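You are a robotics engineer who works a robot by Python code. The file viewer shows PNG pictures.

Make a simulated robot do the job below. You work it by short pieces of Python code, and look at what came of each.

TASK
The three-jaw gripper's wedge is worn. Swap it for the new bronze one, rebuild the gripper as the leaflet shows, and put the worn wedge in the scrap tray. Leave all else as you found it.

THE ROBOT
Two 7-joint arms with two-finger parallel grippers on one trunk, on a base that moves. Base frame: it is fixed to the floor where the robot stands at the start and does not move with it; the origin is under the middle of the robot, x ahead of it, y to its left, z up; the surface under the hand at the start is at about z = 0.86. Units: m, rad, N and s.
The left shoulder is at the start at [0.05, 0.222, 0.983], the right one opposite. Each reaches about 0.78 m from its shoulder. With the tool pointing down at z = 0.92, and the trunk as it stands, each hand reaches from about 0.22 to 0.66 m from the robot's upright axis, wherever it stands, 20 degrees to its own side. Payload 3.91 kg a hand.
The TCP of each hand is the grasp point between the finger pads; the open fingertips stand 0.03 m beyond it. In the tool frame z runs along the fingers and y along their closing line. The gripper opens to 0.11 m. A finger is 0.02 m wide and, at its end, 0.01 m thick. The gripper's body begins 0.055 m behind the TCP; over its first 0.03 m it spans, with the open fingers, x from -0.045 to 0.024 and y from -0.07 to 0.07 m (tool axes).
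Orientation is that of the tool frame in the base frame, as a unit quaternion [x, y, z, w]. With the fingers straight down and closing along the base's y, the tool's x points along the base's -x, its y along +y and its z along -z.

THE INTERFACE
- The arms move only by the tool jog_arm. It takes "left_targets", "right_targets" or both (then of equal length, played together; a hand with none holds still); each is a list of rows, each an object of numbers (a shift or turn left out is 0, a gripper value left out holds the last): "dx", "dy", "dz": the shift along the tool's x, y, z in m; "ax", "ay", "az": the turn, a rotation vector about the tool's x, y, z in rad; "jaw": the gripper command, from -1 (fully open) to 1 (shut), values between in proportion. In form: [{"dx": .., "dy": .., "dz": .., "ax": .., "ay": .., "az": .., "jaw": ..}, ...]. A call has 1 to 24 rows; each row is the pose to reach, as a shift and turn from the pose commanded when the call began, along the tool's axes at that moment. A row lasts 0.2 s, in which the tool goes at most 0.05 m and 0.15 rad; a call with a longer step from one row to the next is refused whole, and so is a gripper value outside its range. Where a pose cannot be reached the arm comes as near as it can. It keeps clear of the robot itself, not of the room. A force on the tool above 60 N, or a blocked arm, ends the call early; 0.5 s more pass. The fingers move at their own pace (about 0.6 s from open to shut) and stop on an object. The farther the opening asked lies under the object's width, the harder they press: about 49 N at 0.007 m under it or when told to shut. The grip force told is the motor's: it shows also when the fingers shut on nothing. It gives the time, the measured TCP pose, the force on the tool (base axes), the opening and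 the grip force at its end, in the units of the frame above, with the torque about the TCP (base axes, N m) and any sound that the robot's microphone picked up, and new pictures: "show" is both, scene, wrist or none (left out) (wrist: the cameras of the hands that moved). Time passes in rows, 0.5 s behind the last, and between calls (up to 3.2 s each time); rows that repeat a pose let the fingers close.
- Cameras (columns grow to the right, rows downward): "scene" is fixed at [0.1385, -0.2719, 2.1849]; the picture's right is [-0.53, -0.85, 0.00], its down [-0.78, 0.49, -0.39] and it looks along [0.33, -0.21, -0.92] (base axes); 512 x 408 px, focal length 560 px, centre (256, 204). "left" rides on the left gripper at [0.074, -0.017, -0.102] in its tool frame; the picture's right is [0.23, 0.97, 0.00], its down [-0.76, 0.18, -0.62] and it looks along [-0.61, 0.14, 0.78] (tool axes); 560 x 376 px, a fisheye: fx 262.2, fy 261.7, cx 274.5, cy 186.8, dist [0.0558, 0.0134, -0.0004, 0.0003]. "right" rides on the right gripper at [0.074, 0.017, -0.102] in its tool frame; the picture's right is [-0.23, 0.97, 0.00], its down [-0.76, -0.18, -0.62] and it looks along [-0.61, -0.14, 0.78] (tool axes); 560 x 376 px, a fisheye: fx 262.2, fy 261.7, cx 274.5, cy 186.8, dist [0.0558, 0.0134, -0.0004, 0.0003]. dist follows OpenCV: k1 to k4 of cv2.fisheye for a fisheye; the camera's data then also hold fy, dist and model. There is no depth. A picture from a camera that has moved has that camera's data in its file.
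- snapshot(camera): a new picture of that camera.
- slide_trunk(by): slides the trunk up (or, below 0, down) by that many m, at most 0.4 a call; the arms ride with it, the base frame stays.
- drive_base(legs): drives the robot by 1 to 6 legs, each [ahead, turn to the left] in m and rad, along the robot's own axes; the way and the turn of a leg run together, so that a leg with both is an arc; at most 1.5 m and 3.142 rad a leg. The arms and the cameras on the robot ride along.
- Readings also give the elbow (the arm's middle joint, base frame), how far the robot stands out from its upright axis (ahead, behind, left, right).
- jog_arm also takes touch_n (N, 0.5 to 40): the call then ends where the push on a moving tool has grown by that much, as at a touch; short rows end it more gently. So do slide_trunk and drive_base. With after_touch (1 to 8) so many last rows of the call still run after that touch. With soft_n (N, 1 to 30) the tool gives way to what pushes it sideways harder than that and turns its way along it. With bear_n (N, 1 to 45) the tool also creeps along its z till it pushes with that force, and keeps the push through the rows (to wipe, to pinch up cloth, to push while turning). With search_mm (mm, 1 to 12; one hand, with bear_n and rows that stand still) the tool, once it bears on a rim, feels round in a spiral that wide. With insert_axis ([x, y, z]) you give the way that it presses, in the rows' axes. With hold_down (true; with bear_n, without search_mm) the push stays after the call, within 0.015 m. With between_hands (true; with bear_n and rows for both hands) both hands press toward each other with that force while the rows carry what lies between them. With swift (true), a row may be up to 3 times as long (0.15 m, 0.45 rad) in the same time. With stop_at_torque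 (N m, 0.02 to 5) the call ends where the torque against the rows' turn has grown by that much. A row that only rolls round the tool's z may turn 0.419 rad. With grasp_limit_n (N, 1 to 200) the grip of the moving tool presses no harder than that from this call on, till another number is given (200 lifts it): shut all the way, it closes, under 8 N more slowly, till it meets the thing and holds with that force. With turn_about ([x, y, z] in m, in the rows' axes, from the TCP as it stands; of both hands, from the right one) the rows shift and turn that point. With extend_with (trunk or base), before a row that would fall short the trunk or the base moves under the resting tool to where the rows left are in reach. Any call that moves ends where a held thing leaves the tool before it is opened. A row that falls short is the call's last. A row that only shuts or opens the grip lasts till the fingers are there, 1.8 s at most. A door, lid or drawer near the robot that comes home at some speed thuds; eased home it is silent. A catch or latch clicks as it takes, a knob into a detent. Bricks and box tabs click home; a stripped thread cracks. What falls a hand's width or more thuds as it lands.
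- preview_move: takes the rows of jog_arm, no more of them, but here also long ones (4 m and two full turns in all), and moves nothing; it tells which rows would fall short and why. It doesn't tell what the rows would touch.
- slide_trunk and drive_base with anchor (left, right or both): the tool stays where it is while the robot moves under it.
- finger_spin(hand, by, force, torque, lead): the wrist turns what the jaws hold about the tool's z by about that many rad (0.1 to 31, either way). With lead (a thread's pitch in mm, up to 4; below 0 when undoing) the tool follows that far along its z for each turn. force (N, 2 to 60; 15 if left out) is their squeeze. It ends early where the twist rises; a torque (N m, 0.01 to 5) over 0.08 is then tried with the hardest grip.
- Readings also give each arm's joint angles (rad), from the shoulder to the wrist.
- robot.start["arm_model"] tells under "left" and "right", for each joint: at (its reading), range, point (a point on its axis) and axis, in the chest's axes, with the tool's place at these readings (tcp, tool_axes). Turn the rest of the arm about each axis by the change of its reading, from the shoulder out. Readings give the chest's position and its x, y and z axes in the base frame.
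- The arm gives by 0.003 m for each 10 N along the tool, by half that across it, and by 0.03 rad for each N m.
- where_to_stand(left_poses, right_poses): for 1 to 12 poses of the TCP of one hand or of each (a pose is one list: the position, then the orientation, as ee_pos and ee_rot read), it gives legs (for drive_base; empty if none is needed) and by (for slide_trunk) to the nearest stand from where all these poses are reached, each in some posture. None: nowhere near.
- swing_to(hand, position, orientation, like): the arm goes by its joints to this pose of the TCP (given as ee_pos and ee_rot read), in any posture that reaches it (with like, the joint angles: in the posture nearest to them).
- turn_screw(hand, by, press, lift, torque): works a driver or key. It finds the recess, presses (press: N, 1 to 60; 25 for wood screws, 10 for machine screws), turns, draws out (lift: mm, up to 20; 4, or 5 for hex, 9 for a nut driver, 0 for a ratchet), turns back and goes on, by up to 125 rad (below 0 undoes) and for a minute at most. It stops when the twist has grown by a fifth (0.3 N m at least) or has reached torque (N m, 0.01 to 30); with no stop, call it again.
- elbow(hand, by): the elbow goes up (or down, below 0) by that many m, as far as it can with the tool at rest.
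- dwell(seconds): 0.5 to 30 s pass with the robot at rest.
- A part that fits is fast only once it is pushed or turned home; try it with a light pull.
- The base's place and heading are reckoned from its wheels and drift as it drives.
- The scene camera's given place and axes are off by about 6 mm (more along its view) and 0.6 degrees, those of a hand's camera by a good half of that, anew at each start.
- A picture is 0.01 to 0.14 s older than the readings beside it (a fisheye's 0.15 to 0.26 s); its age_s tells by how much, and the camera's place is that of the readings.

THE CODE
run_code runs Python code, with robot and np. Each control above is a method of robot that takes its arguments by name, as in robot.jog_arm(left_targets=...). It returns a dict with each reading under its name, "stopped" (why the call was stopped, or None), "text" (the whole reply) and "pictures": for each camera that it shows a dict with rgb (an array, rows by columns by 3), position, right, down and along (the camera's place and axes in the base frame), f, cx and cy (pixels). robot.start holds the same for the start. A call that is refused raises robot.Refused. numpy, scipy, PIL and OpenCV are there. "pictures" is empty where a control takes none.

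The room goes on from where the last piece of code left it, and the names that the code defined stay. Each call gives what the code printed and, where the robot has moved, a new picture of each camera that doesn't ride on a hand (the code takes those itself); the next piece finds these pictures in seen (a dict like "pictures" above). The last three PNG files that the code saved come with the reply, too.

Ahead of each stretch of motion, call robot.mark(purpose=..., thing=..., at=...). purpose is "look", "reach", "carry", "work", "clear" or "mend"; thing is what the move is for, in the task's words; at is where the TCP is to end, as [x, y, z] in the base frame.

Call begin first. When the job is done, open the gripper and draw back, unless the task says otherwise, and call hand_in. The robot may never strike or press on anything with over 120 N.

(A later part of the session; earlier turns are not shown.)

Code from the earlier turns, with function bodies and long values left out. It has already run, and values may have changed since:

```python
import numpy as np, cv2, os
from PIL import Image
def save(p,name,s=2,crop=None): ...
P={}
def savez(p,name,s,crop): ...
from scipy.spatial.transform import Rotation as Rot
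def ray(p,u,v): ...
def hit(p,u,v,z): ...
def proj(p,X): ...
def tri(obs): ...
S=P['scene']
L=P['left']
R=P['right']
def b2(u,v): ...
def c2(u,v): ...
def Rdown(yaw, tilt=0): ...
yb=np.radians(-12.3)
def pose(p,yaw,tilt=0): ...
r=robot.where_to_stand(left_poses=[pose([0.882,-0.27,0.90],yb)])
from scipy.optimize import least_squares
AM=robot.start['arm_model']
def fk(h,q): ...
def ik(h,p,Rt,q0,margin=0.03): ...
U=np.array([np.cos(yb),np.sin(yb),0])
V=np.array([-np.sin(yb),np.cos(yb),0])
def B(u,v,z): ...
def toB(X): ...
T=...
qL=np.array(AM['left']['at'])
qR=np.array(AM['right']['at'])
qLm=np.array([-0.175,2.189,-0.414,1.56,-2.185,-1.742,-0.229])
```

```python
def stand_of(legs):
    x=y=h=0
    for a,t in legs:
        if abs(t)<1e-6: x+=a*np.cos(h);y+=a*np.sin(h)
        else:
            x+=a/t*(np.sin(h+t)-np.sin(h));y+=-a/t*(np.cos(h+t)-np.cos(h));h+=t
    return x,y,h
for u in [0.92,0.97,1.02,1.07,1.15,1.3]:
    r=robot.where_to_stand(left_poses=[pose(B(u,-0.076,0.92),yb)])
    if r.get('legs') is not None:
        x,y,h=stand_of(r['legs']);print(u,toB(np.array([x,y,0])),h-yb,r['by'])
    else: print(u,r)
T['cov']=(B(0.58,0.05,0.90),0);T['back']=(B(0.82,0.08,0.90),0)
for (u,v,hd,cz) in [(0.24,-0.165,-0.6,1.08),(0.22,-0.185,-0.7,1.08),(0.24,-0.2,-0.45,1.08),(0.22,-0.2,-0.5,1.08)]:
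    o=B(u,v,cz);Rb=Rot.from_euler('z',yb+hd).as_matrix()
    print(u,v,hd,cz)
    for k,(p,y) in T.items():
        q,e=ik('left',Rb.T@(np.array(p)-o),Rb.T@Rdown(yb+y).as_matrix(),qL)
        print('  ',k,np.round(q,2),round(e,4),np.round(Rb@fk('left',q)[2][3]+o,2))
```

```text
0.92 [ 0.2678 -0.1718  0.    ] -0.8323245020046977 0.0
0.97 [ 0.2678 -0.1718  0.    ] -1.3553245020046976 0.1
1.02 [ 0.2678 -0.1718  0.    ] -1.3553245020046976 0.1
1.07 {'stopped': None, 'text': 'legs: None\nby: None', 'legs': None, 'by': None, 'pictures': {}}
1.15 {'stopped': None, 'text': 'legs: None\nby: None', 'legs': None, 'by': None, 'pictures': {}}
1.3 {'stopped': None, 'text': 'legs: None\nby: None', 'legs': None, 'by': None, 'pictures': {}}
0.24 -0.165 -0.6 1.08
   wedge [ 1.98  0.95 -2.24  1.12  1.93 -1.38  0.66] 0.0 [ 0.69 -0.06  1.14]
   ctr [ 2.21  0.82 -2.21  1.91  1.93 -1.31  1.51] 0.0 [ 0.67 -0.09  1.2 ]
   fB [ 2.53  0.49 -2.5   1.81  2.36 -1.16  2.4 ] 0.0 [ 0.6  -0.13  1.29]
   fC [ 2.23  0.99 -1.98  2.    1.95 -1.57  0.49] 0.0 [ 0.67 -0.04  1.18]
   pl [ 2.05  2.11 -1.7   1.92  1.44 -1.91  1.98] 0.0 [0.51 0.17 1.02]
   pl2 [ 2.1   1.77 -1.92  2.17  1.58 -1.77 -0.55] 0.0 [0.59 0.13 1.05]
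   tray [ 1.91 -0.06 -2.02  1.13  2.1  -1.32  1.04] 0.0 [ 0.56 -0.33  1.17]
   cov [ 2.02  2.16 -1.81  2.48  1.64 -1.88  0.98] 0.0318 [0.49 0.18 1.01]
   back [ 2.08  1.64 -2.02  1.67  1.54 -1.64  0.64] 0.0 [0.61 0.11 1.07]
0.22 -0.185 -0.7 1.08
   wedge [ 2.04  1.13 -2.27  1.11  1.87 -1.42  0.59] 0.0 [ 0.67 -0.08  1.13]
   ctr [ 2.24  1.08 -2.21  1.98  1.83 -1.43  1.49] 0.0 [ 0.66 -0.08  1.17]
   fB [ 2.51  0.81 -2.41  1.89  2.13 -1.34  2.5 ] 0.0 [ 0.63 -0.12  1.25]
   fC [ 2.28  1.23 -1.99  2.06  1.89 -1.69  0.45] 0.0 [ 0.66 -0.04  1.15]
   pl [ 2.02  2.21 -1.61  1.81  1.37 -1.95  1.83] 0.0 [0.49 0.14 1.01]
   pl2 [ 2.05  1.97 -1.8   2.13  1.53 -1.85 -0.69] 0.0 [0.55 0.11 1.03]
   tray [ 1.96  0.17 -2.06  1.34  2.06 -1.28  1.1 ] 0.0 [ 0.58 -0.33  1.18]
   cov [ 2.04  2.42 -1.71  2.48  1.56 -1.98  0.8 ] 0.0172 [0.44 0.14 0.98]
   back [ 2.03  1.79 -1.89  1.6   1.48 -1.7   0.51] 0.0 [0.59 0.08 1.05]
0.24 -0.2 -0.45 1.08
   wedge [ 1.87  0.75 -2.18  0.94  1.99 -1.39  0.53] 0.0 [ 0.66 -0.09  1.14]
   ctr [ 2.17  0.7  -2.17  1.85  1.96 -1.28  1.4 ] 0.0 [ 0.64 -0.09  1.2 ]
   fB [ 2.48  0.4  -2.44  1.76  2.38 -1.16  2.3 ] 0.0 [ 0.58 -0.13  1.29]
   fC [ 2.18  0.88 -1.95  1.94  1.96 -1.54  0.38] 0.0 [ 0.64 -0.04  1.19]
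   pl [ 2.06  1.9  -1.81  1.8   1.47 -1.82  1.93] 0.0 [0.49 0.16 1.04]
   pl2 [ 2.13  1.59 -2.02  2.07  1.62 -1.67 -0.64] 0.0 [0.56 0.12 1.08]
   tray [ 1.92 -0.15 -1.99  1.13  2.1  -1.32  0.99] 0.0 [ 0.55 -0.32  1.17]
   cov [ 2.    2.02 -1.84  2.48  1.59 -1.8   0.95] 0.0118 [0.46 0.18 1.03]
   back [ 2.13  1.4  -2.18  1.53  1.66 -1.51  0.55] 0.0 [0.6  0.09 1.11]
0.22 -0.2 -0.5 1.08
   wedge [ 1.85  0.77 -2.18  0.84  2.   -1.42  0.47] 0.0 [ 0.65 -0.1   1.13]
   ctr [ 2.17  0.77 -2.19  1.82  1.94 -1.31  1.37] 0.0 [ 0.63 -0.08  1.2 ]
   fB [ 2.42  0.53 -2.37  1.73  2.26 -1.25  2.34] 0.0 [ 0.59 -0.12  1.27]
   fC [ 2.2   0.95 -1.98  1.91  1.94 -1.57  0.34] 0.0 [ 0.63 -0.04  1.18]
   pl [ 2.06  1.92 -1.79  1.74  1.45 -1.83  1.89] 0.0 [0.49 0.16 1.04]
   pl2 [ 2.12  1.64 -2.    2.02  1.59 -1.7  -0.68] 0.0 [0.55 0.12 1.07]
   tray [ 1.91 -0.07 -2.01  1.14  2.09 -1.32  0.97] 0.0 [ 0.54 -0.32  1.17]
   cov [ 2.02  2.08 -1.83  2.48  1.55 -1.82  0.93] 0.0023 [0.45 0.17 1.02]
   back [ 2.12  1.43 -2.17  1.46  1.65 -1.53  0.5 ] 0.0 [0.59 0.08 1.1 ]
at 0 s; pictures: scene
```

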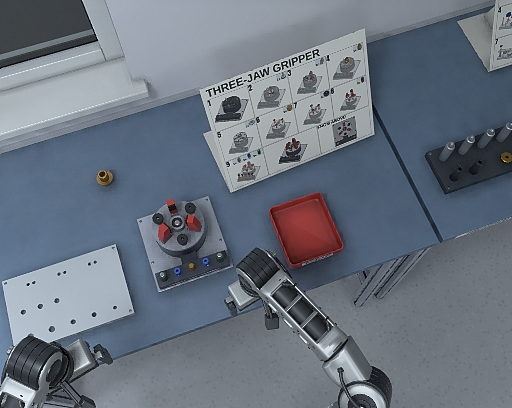

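```python
robot.mark(purpose="reach",thing="three-jaw gripper",at=B(0.545,-0.435,1.237).tolist())
r=robot.slide_trunk(by=0.09)
u,v,hd=0.225,-0.19,-0.55
ch=np.arctan2(v,u);h0=2*ch-hd;t=hd-h0;ln=np.hypot(u,v)*(t/2)/np.sin(t/2)
legs=[[0,float(h0+yb+0.003)],[float(ln),float(t)]];print(legs)
r=robot.drive_base(legs=legs)
print(r['text'])
last=r
def snap(c='left'): return robot.snapshot(camera=c)['pictures'][c]
L1=snap();save(L1,'l.png',2);S1=snap('scene');save(S1,'s.png',2)
```

```text
[[0, -1.0641953437278573], [0.29561706251827224, 0.30251984573255464]]
time: 6.6
left_ee_pos: [0.4432, -0.5353, 1.2348]
left_ee_rot: [0.37, 0.929, 0.0, 0.0]
left_wrist_force: [0.1, 0.3, 0.5]
left_wrist_torque: [0.02, 0.01, 0.01]
left_finger_gap: 0.1098
left_grip_force: 0.0
left_joint angles: [2.424, -0.147, -1.74, 0.703, 2.372, -2.012, 0.963]
left_elbow: [0.4677, -0.2839, 1.2895]
right_ee_pos: [0.171, -0.7891, 1.1169]
right_ee_rot: [0.369, 0.929, 0.001, 0.0]
right_wrist_force: [-0.3, -0.3, 0.2]
right_wrist_torque: [0.04, 0.0, -0.02]
right_finger_gap: 0.1099
right_grip_force: 0.1
right_joint angles: [-0.176, 2.189, 0.417, 1.557, 2.185, -1.744, 0.229]
right_elbow: [-0.065, -0.6319, 1.2443]
trunk travel left (down, up): [-0.315, 0.168]
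robot x, y, heading: [0.1788, -0.2266, -0.753]
stands out: [0.449, 0.293, 0.293, 0.528]
chest position: [0.1808, -0.2303, 1.0724]
chest axes: [[0.7269, -0.6867, -0.0003], [0.6867, 0.7269, -0.0001], [0.0003, -0.0001, 1.0]]
at 7 s; pictures: scene, l.png, s.png
```

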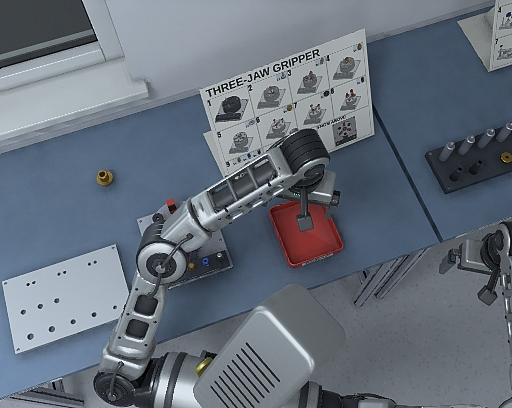

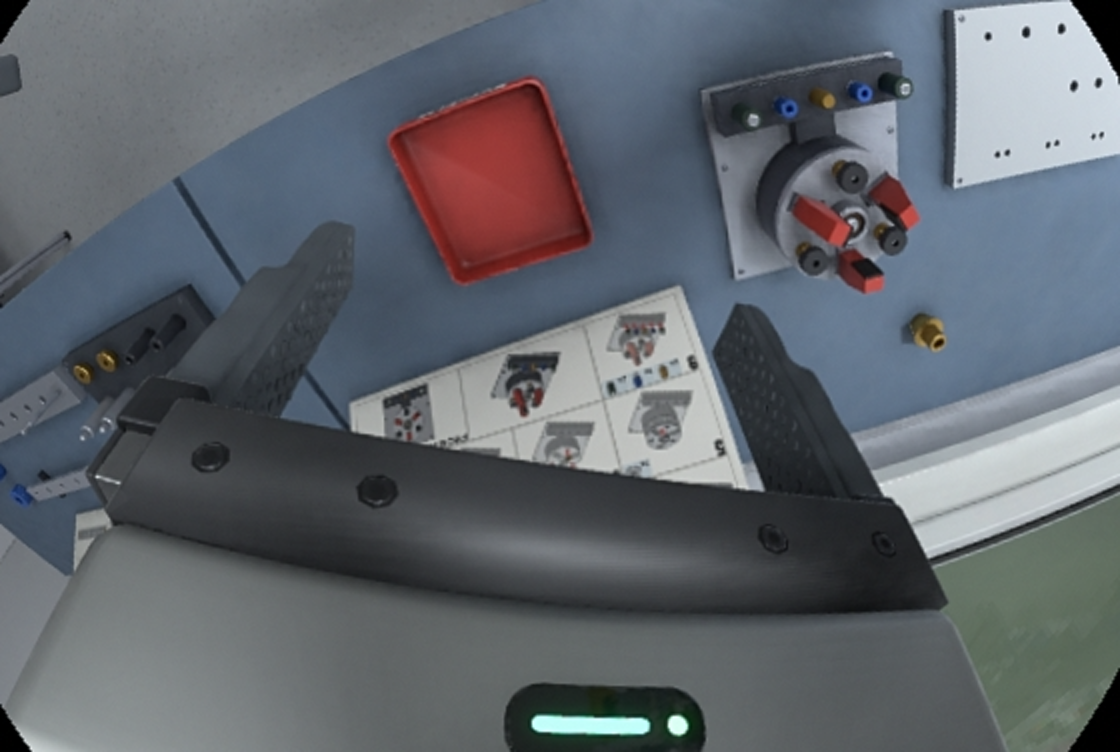

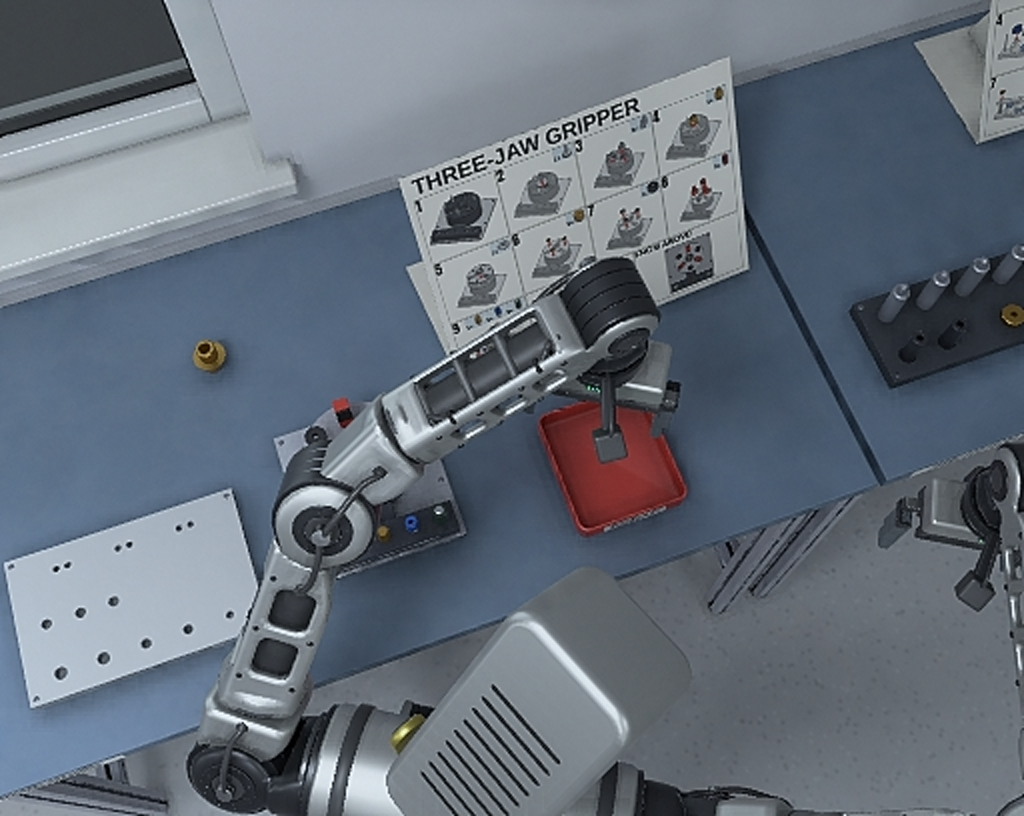

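```python
BL=hit(S,695/3-.5,577/3-.5,.858);BR=hit(S,1123/3-.5,404/3-.5,.858)
for z in [1.0,1.05,1.08,1.1,1.12,1.15]:
    TL=hit(S,598/3-.5,270/3-.5,z);TR=hit(S,1094/3-.5,87/3-.5,z)
    print(z,toB(TL),toB(TR),np.linalg.norm(TL-TR),np.linalg.norm(TL-BL))
print(toB(BL),toB(BR),np.linalg.norm(BL-BR))
savez(L1,'a.png',8,(335,10,495,190))
savez(L1,'b.png',7,(170,135,380,250))
for n,s,l in [('wedge top',(307,523),(936,343)),('nutF',(548,716),(851,178)),('nutR',(570,622),(813,263)),('nutL',(473,655),(895,240)),('rod',(531,668),(852,224)),('BL',(695,577),(680,286))]:
    X,e=tri([(S,s[0]/3-.5,s[1]/3-.5),(L1,l[0]/2-.5,l[1]/2-.5)]);print(n,toB(X),e)
```

```text
1.0 [ 1.0096 -0.3741  1.    ] [ 1.0465 -0.8438  1.    ] 0.47112832246587033 0.2721301754004219
1.05 [ 0.9752 -0.3683  1.05  ] [ 1.0105 -0.8181  1.05  ] 0.45124781261415814 0.2756798492813703
1.08 [ 0.9545 -0.3648  1.08  ] [ 0.9888 -0.8027  1.08  ] 0.43931950670313114 0.28414420122183803
1.1 [ 0.9407 -0.3624  1.1   ] [ 0.9744 -0.7925  1.1   ] 0.4313673027624461 0.2922074898500374
1.12 [ 0.9269 -0.3601  1.12  ] [ 0.96   -0.7822  1.12  ] 0.4234150988217613 0.30203164354592915
1.15 [ 0.9063 -0.3566  1.15  ] [ 0.9384 -0.7669  1.15  ] 0.41148679291073414 0.31970665591671094
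[ 0.7775 -0.3756  0.858 ] [ 0.8104 -0.7953  0.858 ] 0.42096703342401814
wedge top [ 0.8998 -0.0742  0.9138] [[-0.7, 3.8], [-1.3, 3.9]]
nutF [ 0.6454 -0.2199  0.9771] [[0.6, 3.0], [0.3, 4.4]]
nutR [ 0.715  -0.2561  0.9732] [[-0.3, 3.4], [-0.8, 4.7]]
nutL [ 0.7125 -0.1781  0.9735] [[0.1, 3.7], [-0.5, 5.0]]
rod [ 0.6892 -0.2176  0.9706] [[0.2, 3.4], [-0.3, 4.7]]
BL [ 0.7502 -0.3652  0.9008] [[-1.2, 3.7], [-1.8, 4.6]]
at 7 s; pictures: a.png, b.png
```

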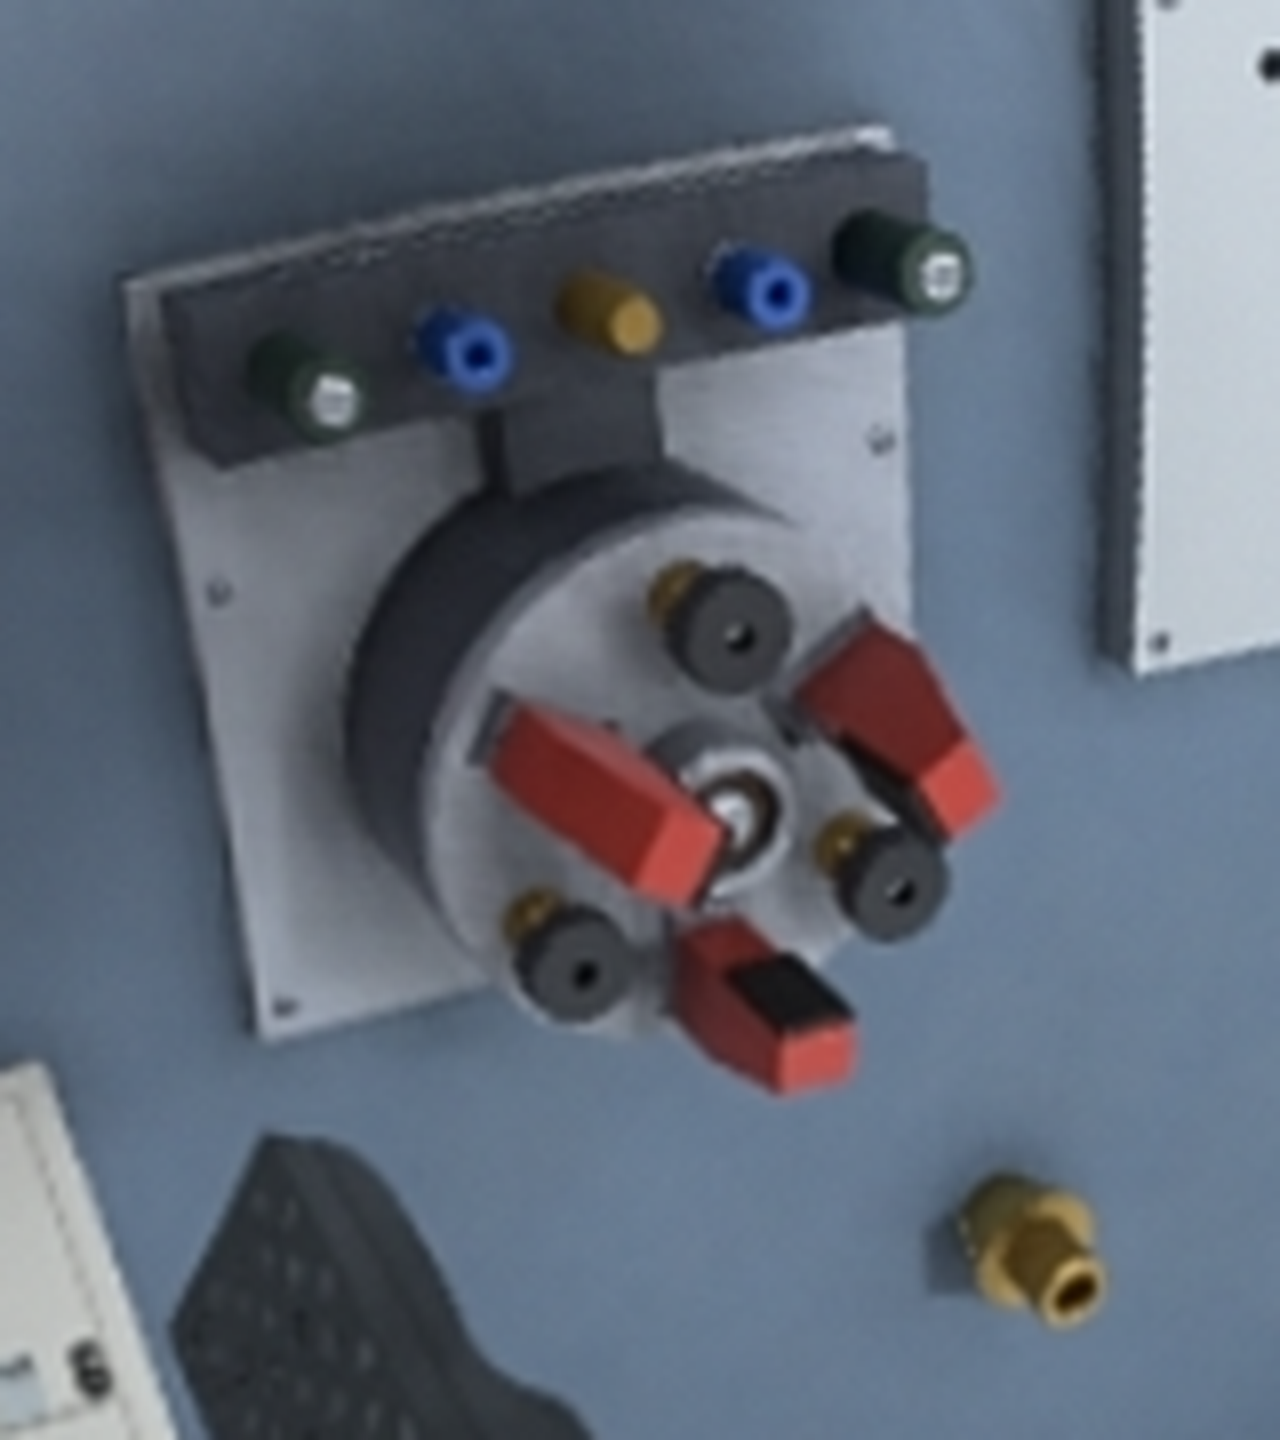

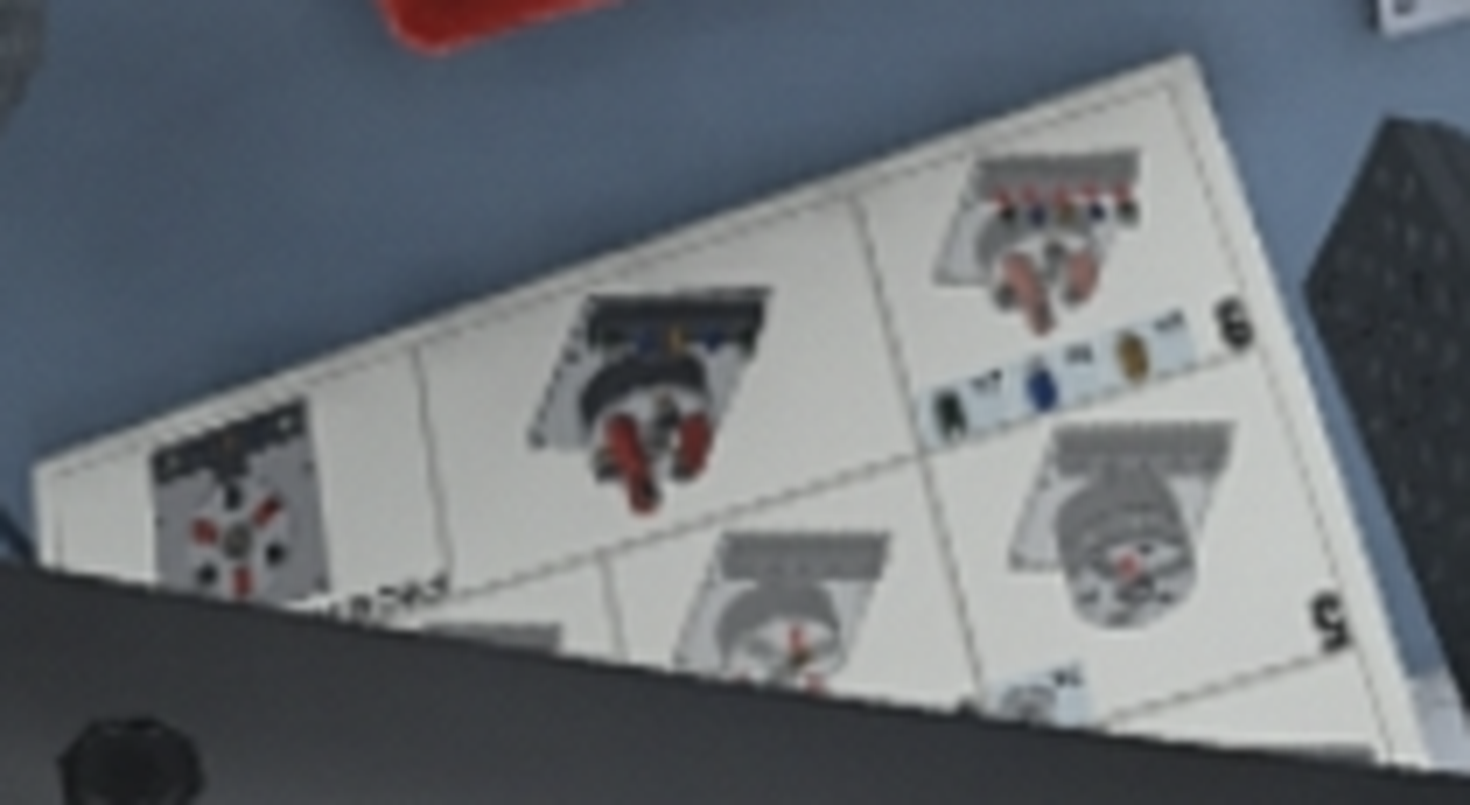

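```python
from scipy.spatial.transform import Slerp
ST={}
def setcmd(r):
    ST['p']=np.array(r['left_ee_pos']);ST['R']=Rot.from_quat(r['left_ee_rot'])
setcmd(last);ST['jaw']=-1.0
def jawv(w): return float(np.clip(1-2*w/0.11,-1,1))
def torow(p,Rr,jaw=None):
    d=ST['R'].inv().apply(np.asarray(p)-ST['p']);a=(ST['R'].inv()*Rr).as_rotvec()
    row=dict(dx=d[0],dy=d[1],dz=d[2],ax=a[0],ay=a[1],az=a[2])
    if jaw is not None: row['jaw']=jaw
    return {k:float(v) for k,v in row.items()}
def seg(p0,R0,p1,R1,step=0.04,astep=0.13,ease=True,nmin=1):
    d=np.linalg.norm(p1-p0);a=(R0.inv()*R1).magnitude()
    k=1.25 if ease else 1
    n=max(nmin,int(np.ceil(max(d/step,a/astep)*k-1e-9)))
    out=[]
    for i in range(1,n+1):
        s=i/n
        if ease: s=0.55*s+0.45*(0.5-0.5*np.cos(np.pi*s))
        out.append((p0+(p1-p0)*s,R0*Rot.from_rotvec((R0.inv()*R1).as_rotvec()*s)))
    return out
def brief(r):
    p=np.array(r['left_ee_pos']);e=(Rot.from_quat(r['left_ee_rot'])*ST['R'].inv()).as_rotvec()
    print('t',r['time'],'B',toB(p),'dcmd mm',np.round(1000*toB(p-ST['p']),1),'drot',np.round(e,3),'F',np.round(toB(np.array(r['left_wrist_force'])),1),'T',np.round(toB(np.array(r['left_wrist_torque'])),2),'gap',r['left_finger_gap'],'grip',r['left_grip_force'],'stop',r['stopped'])
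    known=('time','left_','right_','trunk travel','robot x','stands out','chest')
    ex=[l for l in r['text'].split('\n') if not l.startswith(known)]
    if ex: print('   ',ex)
def play(poses,jaws=None,quiet=False,**kw):
    global last
    if jaws is None: jaws=[None]*len(poses)
    elif np.isscalar(jaws): jaws=[jaws]*len(poses)
    rows=[torow(p,Rr,j) for (p,Rr),j in zip(poses,jaws)]
    r=robot.jog_arm(left_targets=rows,**kw);last=r
    if r['stopped'] or 'bear_n' in kw or 'soft_n' in kw: setcmd(r)
    else: ST['p'],ST['R']=np.array(poses[-1][0]),poses[-1][1]
    if not quiet: brief(r)
    return r
def prev(poses):
    r=robot.preview_move(left_targets=[torow(p,Rr) for p,Rr in poses]);print(r['text']);return r
def campose(p,Rr):
    R0=Rot.from_quat(last0['left_ee_rot']);d=dict(L1)
    for k in ('right','down','along'): d[k]=Rr.apply(R0.inv().apply(L1[k]))
    d['position']=p+Rr.apply(R0.inv().apply(L1['position']-np.array(last0['left_ee_pos'])))
    return d
last0=last
print(ST['R'].inv().apply(L1['position']-ST['p']))
Rl=Rdown(yb-0.55,0.72);pl=B(0.675,-0.47,1.115)-Rl.apply([0.074,-0.017,-0.1])
print(toB(pl))
c=campose(pl,Rl)
for x in [(0.7775,-0.3756,0.858),(0.93,-0.36,1.115),(0.81,-0.795,.858),(0.96,-0.78,1.115),(0.87,-0.578,0.987)]: print(proj(c,B(*x)))
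ps=seg(ST['p'],ST['R'],pl,Rl);prev(ps)
```

```text
[ 0.0736 -0.0167 -0.102 ]
[ 0.7875 -0.5191  1.0886]
[481.8287 -94.717 ]
[488.2418 258.1542]
[125.9648  17.0134]
[155.9728 214.7282]
[264.5515  95.0426]
every row is in reach
at 7 s; pictures: scene
```

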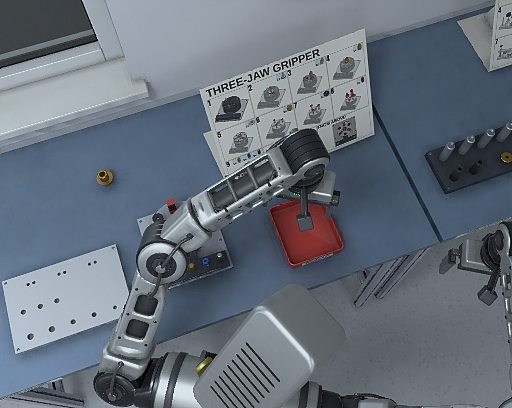

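```python
Rl=Rdown(yb-0.6,0.68);pl=B(0.67,-0.475,1.12)-Rl.apply([0.074,-0.017,-0.1])
c=campose(pl,Rl)
cs=[B(0.93,-0.36,1.115),B(0.96,-0.78,1.115),B(0.7775,-0.3756,0.858),B(0.81,-0.795,.858)]
def leaf(a,b): return (cs[0]*(1-a)+cs[1]*a)*(1-b)+(cs[2]*(1-a)+cs[3]*a)*b
print([np.round(proj(c,leaf(a,b))) for a,b in [(.87,.27),(.87,.55),(.62,.55),(.38,.55),(.13,.55),(.62,.27)]])
ps=seg(ST['p'],ST['R'],pl,Rl);rr=prev(ps)
if 'every row' in rr['text']:
    robot.mark(purpose="look",thing="leaflet",at=pl.tolist())
    r=play(ps);print(r['text'])
    L2=snap();save(L2['rgb'][::-1,::-1].copy(),'l.png',3)
    im=L2['rgb'][0:240,120:520][::-1,::-1]
    Image.fromarray(im).resize((1600,960),Image.LANCZOS).save('a.png')
```

```text
[array([185., 174.]), array([175., 113.]), array([238.,  98.]), array([329.,  82.]), array([452.,  70.]), array([249., 173.])]
every row is in reach
t 9.1 B [ 0.779  -0.5293  1.0896] dcmd mm [ 0.1 -0.3  0.8] drot [-0.002  0.001  0.001] F [ 0.6 -0.3 -0.6] T [0.01 0.02 0.01] gap 0.1098 grip 0.0 stop None
    ["left joints allow a turn about the tool's z of: [3.665, -2.269]"]
time: 9.1
left_ee_pos: [0.6484, -0.6831, 1.0896]
left_ee_rot: [0.373, 0.866, -0.133, 0.306]
left_wrist_force: [0.5, -0.4, -0.6]
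left_wrist_torque: [0.01, 0.02, 0.01]
left_finger_gap: 0.1098
left_grip_force: 0.0
left_joint angles: [2.091, -0.077, -2.051, 0.78, 1.826, -1.103, 0.789]
left_elbow: [0.531, -0.313, 1.2091]
right_ee_pos: [0.1714, -0.7893, 1.1173]
right_ee_rot: [0.369, 0.929, 0.001, 0.0]
right_wrist_force: [-0.4, 0.0, 0.3]
right_wrist_torque: [-0.05, 0.0, 0.01]
right_finger_gap: 0.1099
right_grip_force: 0.0
right_joint angles: [-0.176, 2.192, 0.417, 1.553, 2.187, -1.745, 0.227]
right_elbow: [-0.0634, -0.6336, 1.2446]
left joints allow a turn about the tool's z of: [3.665, -2.269]
trunk travel left (down, up): [-0.315, 0.168]
robot x, y, heading: [0.1792, -0.227, -0.753]
stands out: [0.682, 0.293, 0.293, 0.527]
chest position: [0.1818, -0.2301, 1.0721]
chest axes: [[0.7271, -0.6866, 0.0001], [0.6866, 0.7271, -0.0002], [0.0001, 0.0002, 1.0]]
at 9 s; pictures: scene, l.png, a.png
```

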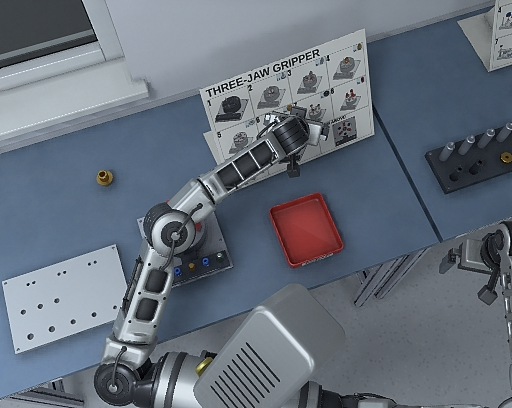

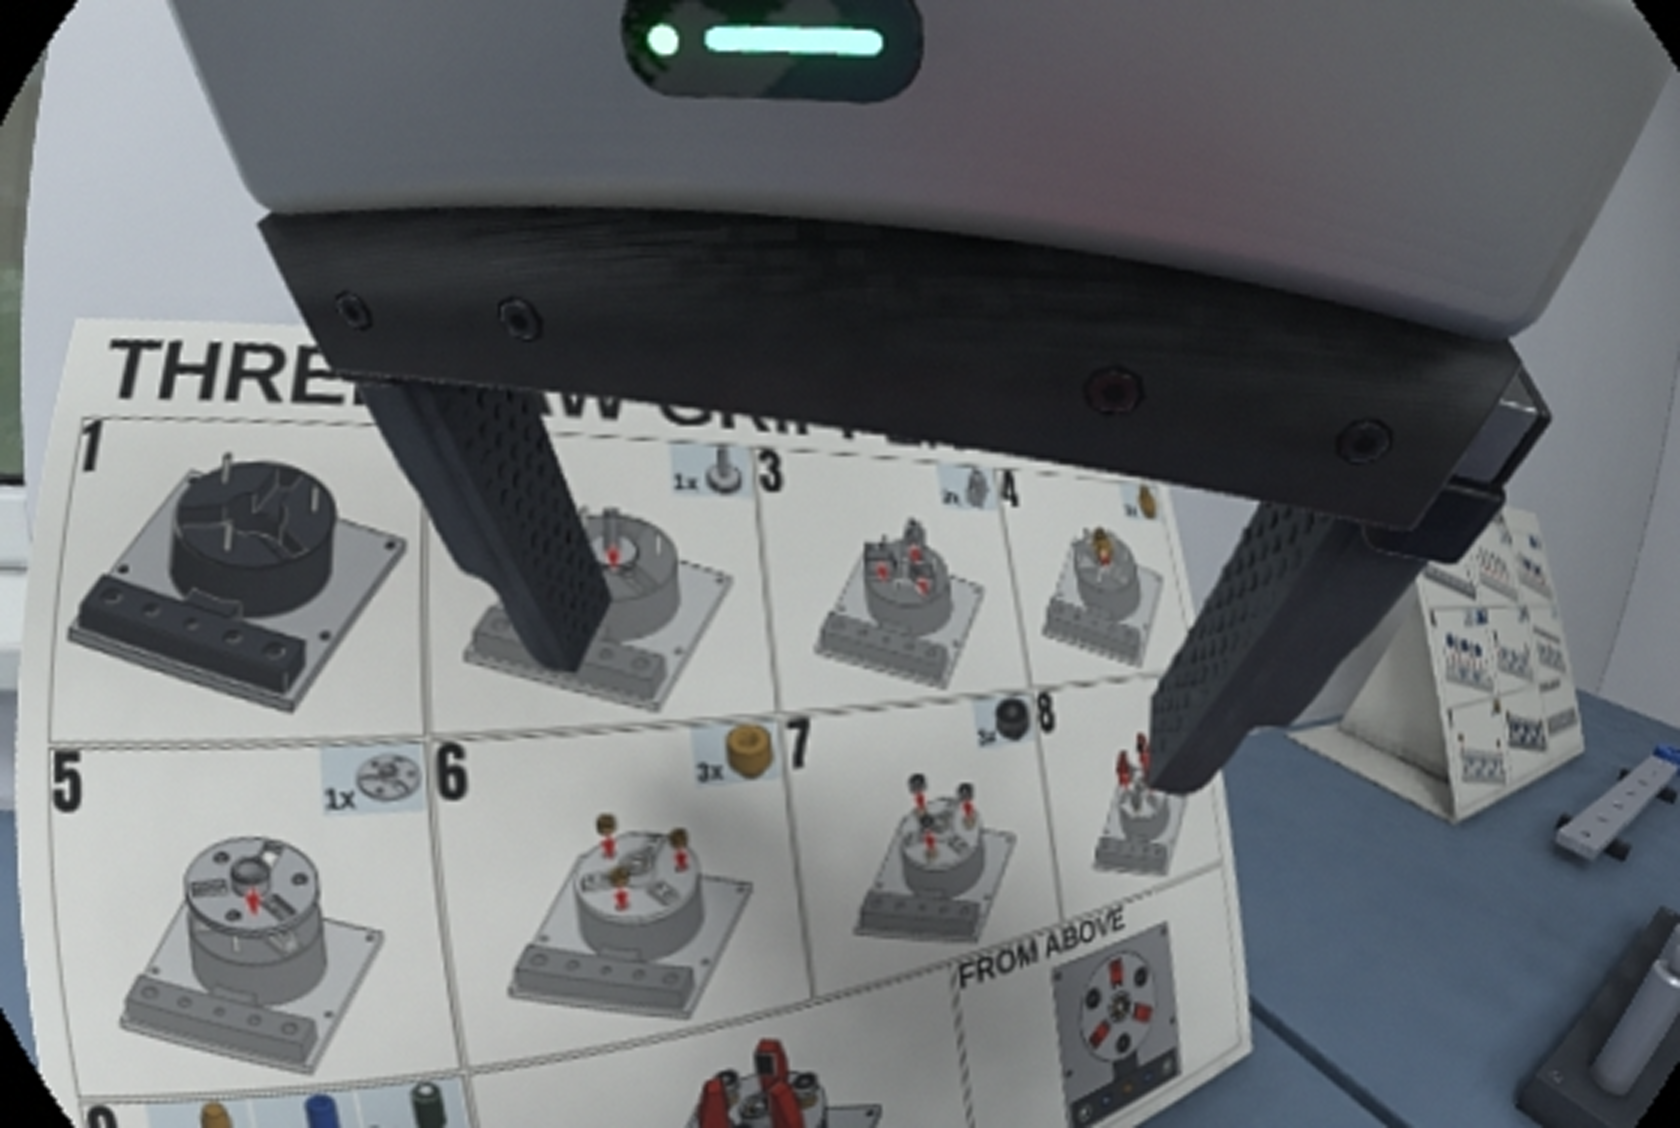

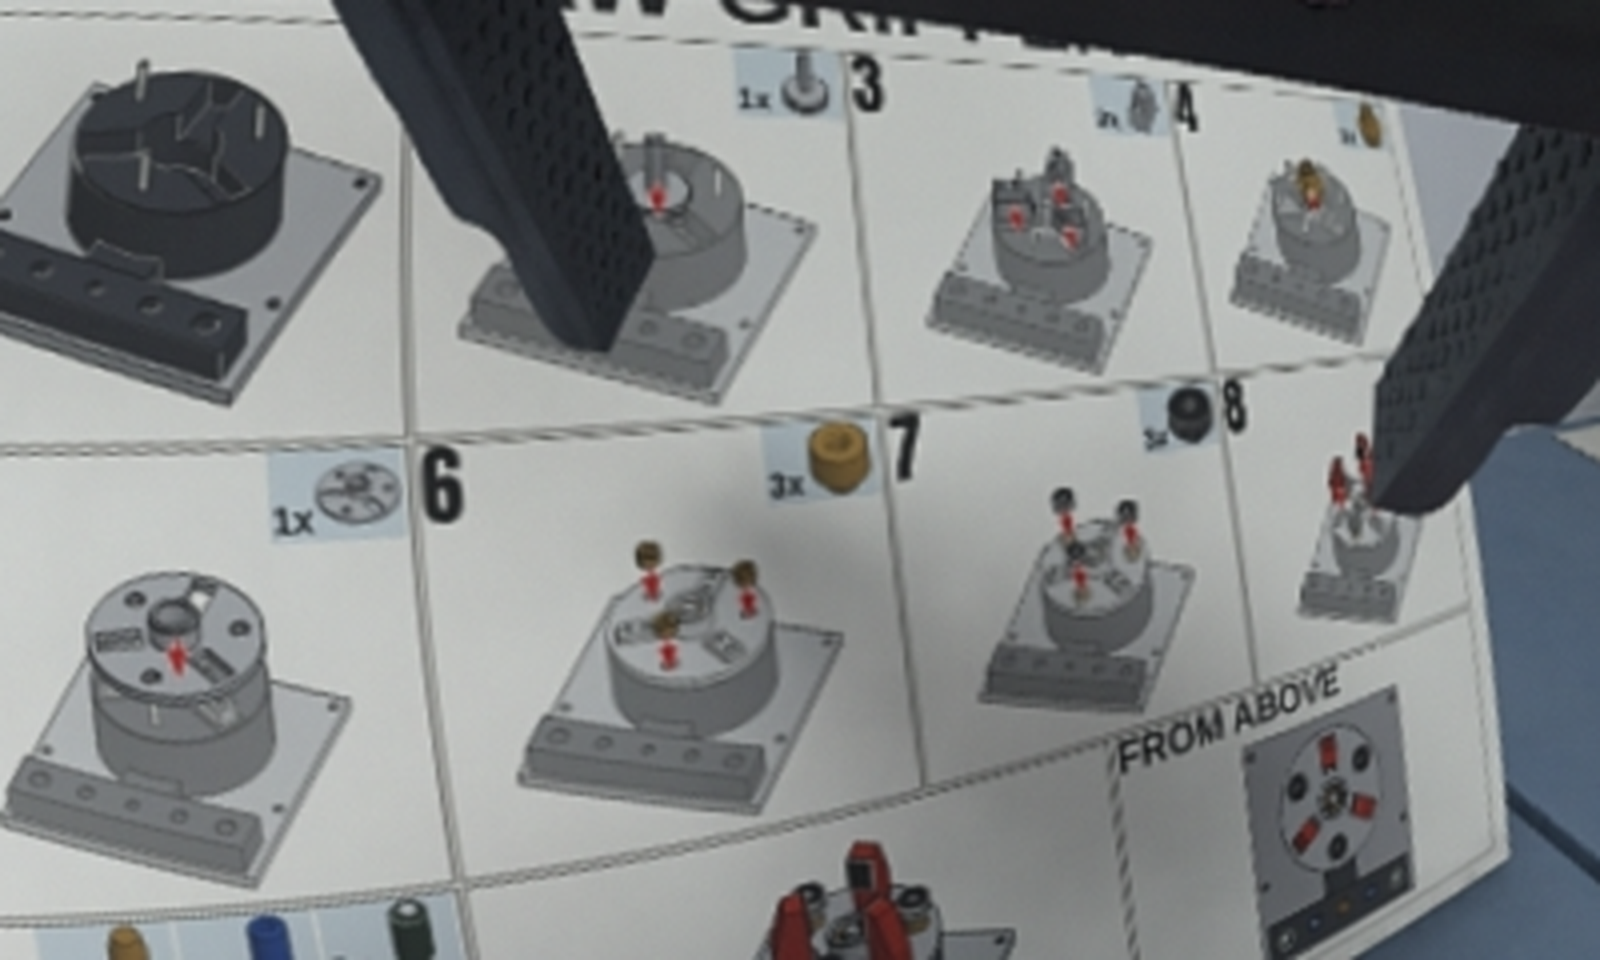

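```python
VIEWS={}
def view(name,show=True,s=2):
    r=robot.snapshot(camera='left');p=r['pictures']['left'];p=dict(p)
    p['tp']=np.array(r.get('left_ee_pos',last['left_ee_pos']));p['tR']=Rot.from_quat(r.get('left_ee_rot',last['left_ee_rot']))
    p['cp']=ST['p'].copy();p['cR']=ST['R'];p['gap']=last['left_finger_gap']
    VIEWS[name]=p
    if show: save(p,name+'.png',s)
    return p
view('leaf',False)
p1=B(0.685,-0.27,1.085);R1=Rdown(yb-0.6,0.1)
robot.mark(purpose="reach",thing="red finger",at=B(0.69,-0.185,0.99).tolist())
r=play(seg(ST['p'],ST['R'],p1,R1))
p=view('v1',s=3);print(list(robot.snapshot(camera='left').keys()))
```

```text
t 11.4 B [ 0.6858 -0.2683  1.0849] dcmd mm [ 0.8  1.7 -0.1] drot [-0.002  0.001  0.004] F [ 0.3  0.1 -0.2] T [-0.03 -0.01  0.02] gap 0.1098 grip 0.1 stop None
    ["left joints allow a turn about the tool's z of: [4.014, -2.443]"]
['stopped', 'text', 'taken', 'pictures']
at 11 s; pictures: scene, v1.png
```

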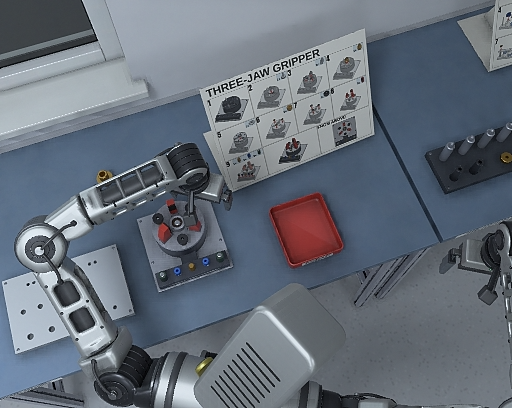

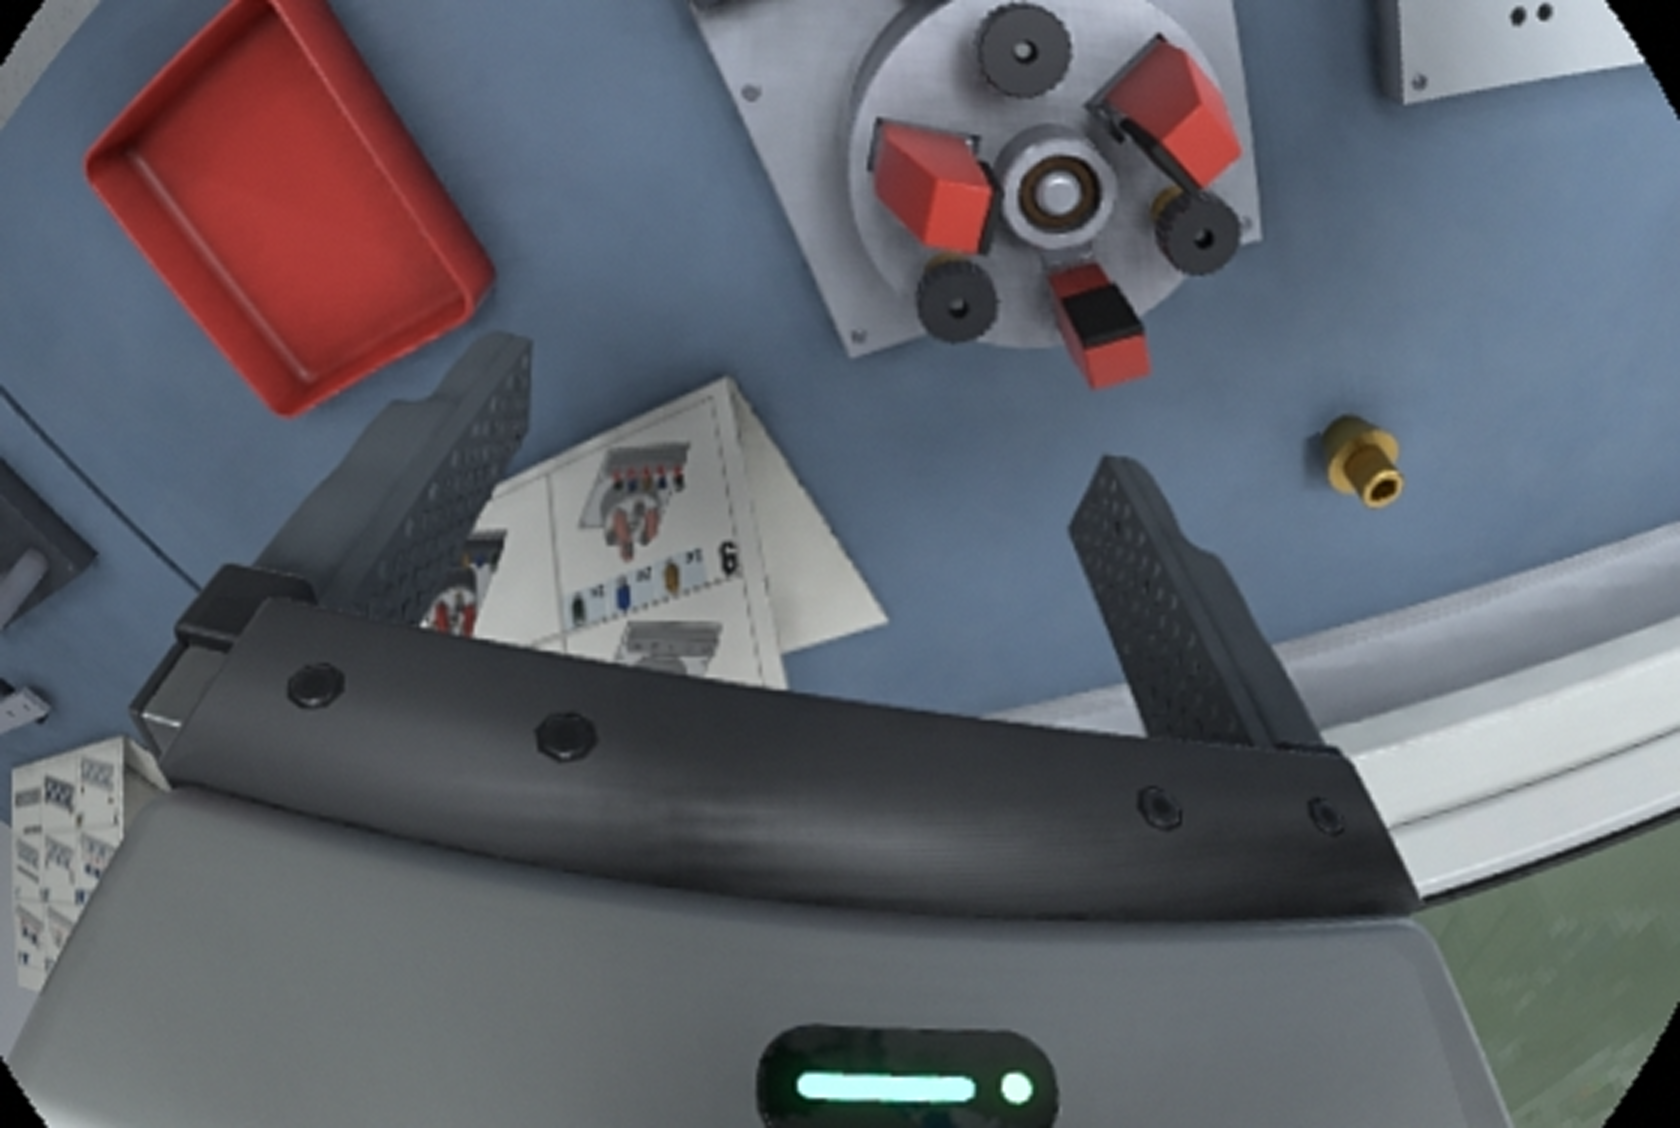

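```python
old=VIEWS['v1'];p=view('v1',False)
r=robot.snapshot(camera='left');print(r['text'],r['taken'])
print(old['position'],p['position'],old['along'],p['along'],p['age_s'])
print(np.abs(old['rgb'].astype(int)-p['rgb']).mean())
def zoom(p,name,crop,s,grid=10,pts=None,gain=1.0):
    im=p['rgb'][crop[1]:crop[3],crop[0]:crop[2]]
    if gain!=1: im=(255*(im/255.)**(1/gain)).astype(np.uint8)
    im=np.array(Image.fromarray(im).resize((im.shape[1]*s,im.shape[0]*s),Image.BICUBIC))
    if pts is not None:
        for u,v in pts:
            cv2.circle(im,(int(round((u-crop[0]+.5)*s-.5)),int(round((v-crop[1]+.5)*s-.5))),2,(0,255,0),-1)
    Image.fromarray(im).save(name)
def zc(crop,s): return lambda u,v:(crop[0]+(u+.5)/s-.5,crop[1]+(v+.5)/s-.5)
zoom(p,'a.png',(240,0,480,175),6)
```

```text
taken 
[ 0.541  -0.3603  1.1788] [ 0.541  -0.3603  1.1788] [ 0.5708 -0.3965 -0.719 ] [ 0.5708 -0.3965 -0.719 ] 0.168
5.161499493414387
at 11 s; pictures: a.png
```

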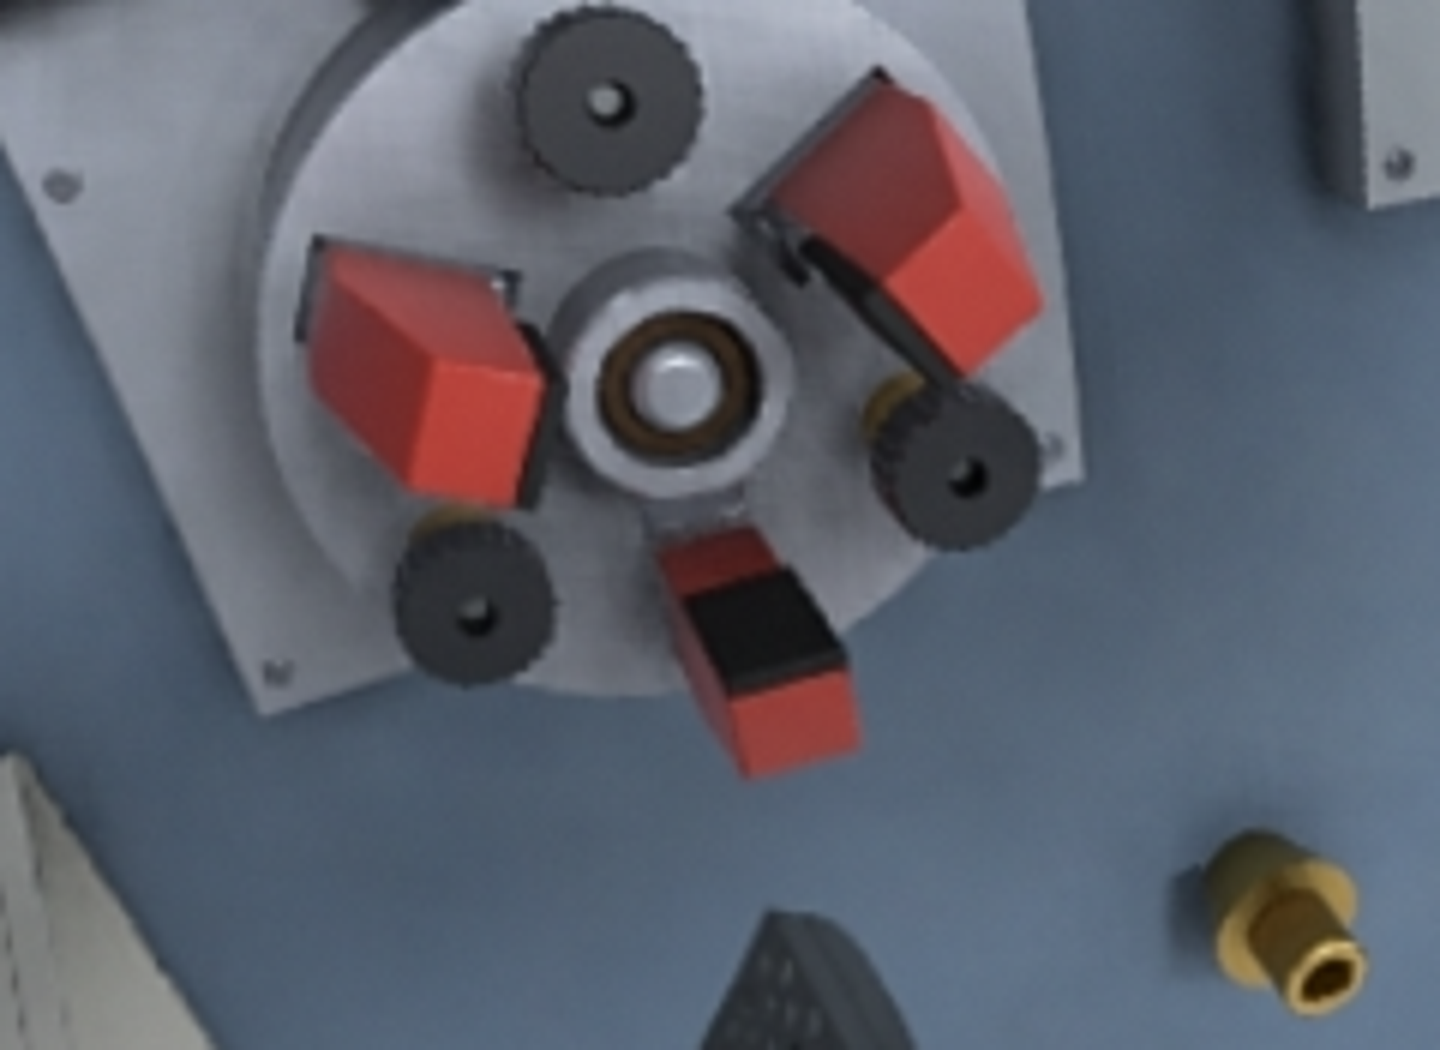

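```python
L1['tp']=np.array(last0['left_ee_pos']);L1['tR']=Rot.from_quat(last0['left_ee_rot']);VIEWS['v0']=L1
OBS={}
def add(vn,f,d):
    for k,(u,v) in d.items(): OBS.setdefault(k,{})[vn]=f(u,v)
add('v0',zc((335,10),8),dict(nutF=(738,635),nutR=(585,973),nutL=(899,888),rod=(729,819),sRF=(219,592),sRB=(286,1006),pBR=(1160,642),wtop=(1073,1291),
 B1=(673,815),B2=(728,833),B3=(692,909),B4=(636,888),C1=(970,738),C2=(1001,794),C3=(951,843),C4=(919,786),A1=(776,1035),A2=(853,1020),A3=(857,1078),A4=(779,1095)))
add('v1',zc((240,0),6),dict(nutF=(611,101),nutR=(476,616),nutL=(966,477),rod=(678,384),sRF=(62,185),sRB=(278,673),pBR=(1399,163),wtop=(1326,976),
 B1=(434,359),B2=(542,377),B3=(515,508),B4=(408,488),C1=(968,200),C2=(1045,302),C3=(964,378),C4=(884,279),A1=(731,698),A2=(846,669),A3=(861,748),A4=(746,779)))
X={}
for k,o in OBS.items():
    x,e=tri([(VIEWS[vn],*uv) for vn,uv in o.items()]);X[k]=toB(x);print(k,X[k],e)
for f in 'ABC': print(f,np.mean([X[f+str(i)] for i in (1,2,3,4)],0))
```

```text
nutF [ 0.6502 -0.2025  0.9507] [[0.4, -0.9], [-0.6, 1.8]]
nutR [ 0.7204 -0.2419  0.9511] [[0.0, -0.7], [0.1, 1.1]]
nutL [ 0.7231 -0.1586  0.9435] [[0.1, -0.5], [-0.1, 0.9]]
rod [ 0.6962 -0.2017  0.9421] [[0.2, -0.8], [-0.2, 1.4]]
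sRF [ 0.6475 -0.2908  0.8676] [[0.2, -0.8], [-0.2, 1.3]]
sRB [ 0.763  -0.2892  0.8646] [[-0.0, -0.7], [0.1, 1.0]]
pBR [ 0.7083 -0.0378  0.8803] [[0.9, -0.6], [-1.5, 1.1]]
wtop [ 0.9245 -0.0406  0.8782] [[0.0, 0.0], [-0.0, -0.1]]
B1 [ 0.6674 -0.2366  0.9866] [[0.2, -1.0], [-0.3, 2.0]]
B2 [ 0.6739 -0.2246  0.9865] [[0.3, -1.1], [-0.3, 2.2]]
B3 [ 0.6902 -0.2322  0.9848] [[0.1, -0.8], [-0.1, 1.5]]
B4 [ 0.6828 -0.2445  0.9849] [[0.1, -0.6], [-0.0, 1.2]]
C1 [ 0.6666 -0.1678  0.9844] [[0.6, -1.0], [-1.1, 2.2]]
C2 [ 0.6829 -0.1576  0.9809] [[0.4, -0.7], [-0.7, 1.5]]
C3 [ 0.6901 -0.1706  0.9827] [[0.3, -0.9], [-0.5, 1.8]]
C4 [ 0.6738 -0.1803  0.9854] [[0.5, -1.1], [-0.9, 2.4]]
A1 [ 0.7309 -0.2087  0.9772] [[-0.0, -0.2], [0.1, 0.4]]
A2 [ 0.7293 -0.1918  0.9806] [[-0.0, -0.4], [0.0, 0.6]]
A3 [ 0.7416 -0.1919  0.9837] [[-0.1, -0.6], [0.1, 1.0]]
A4 [ 0.7437 -0.2092  0.9805] [[-0.1, -0.4], [0.1, 0.7]]
A [ 0.7364 -0.2004  0.9805]
B [ 0.6786 -0.2345  0.9857]
C [ 0.6784 -0.1691  0.9833]
at 11 s; pictures: none, as the robot has not moved
```

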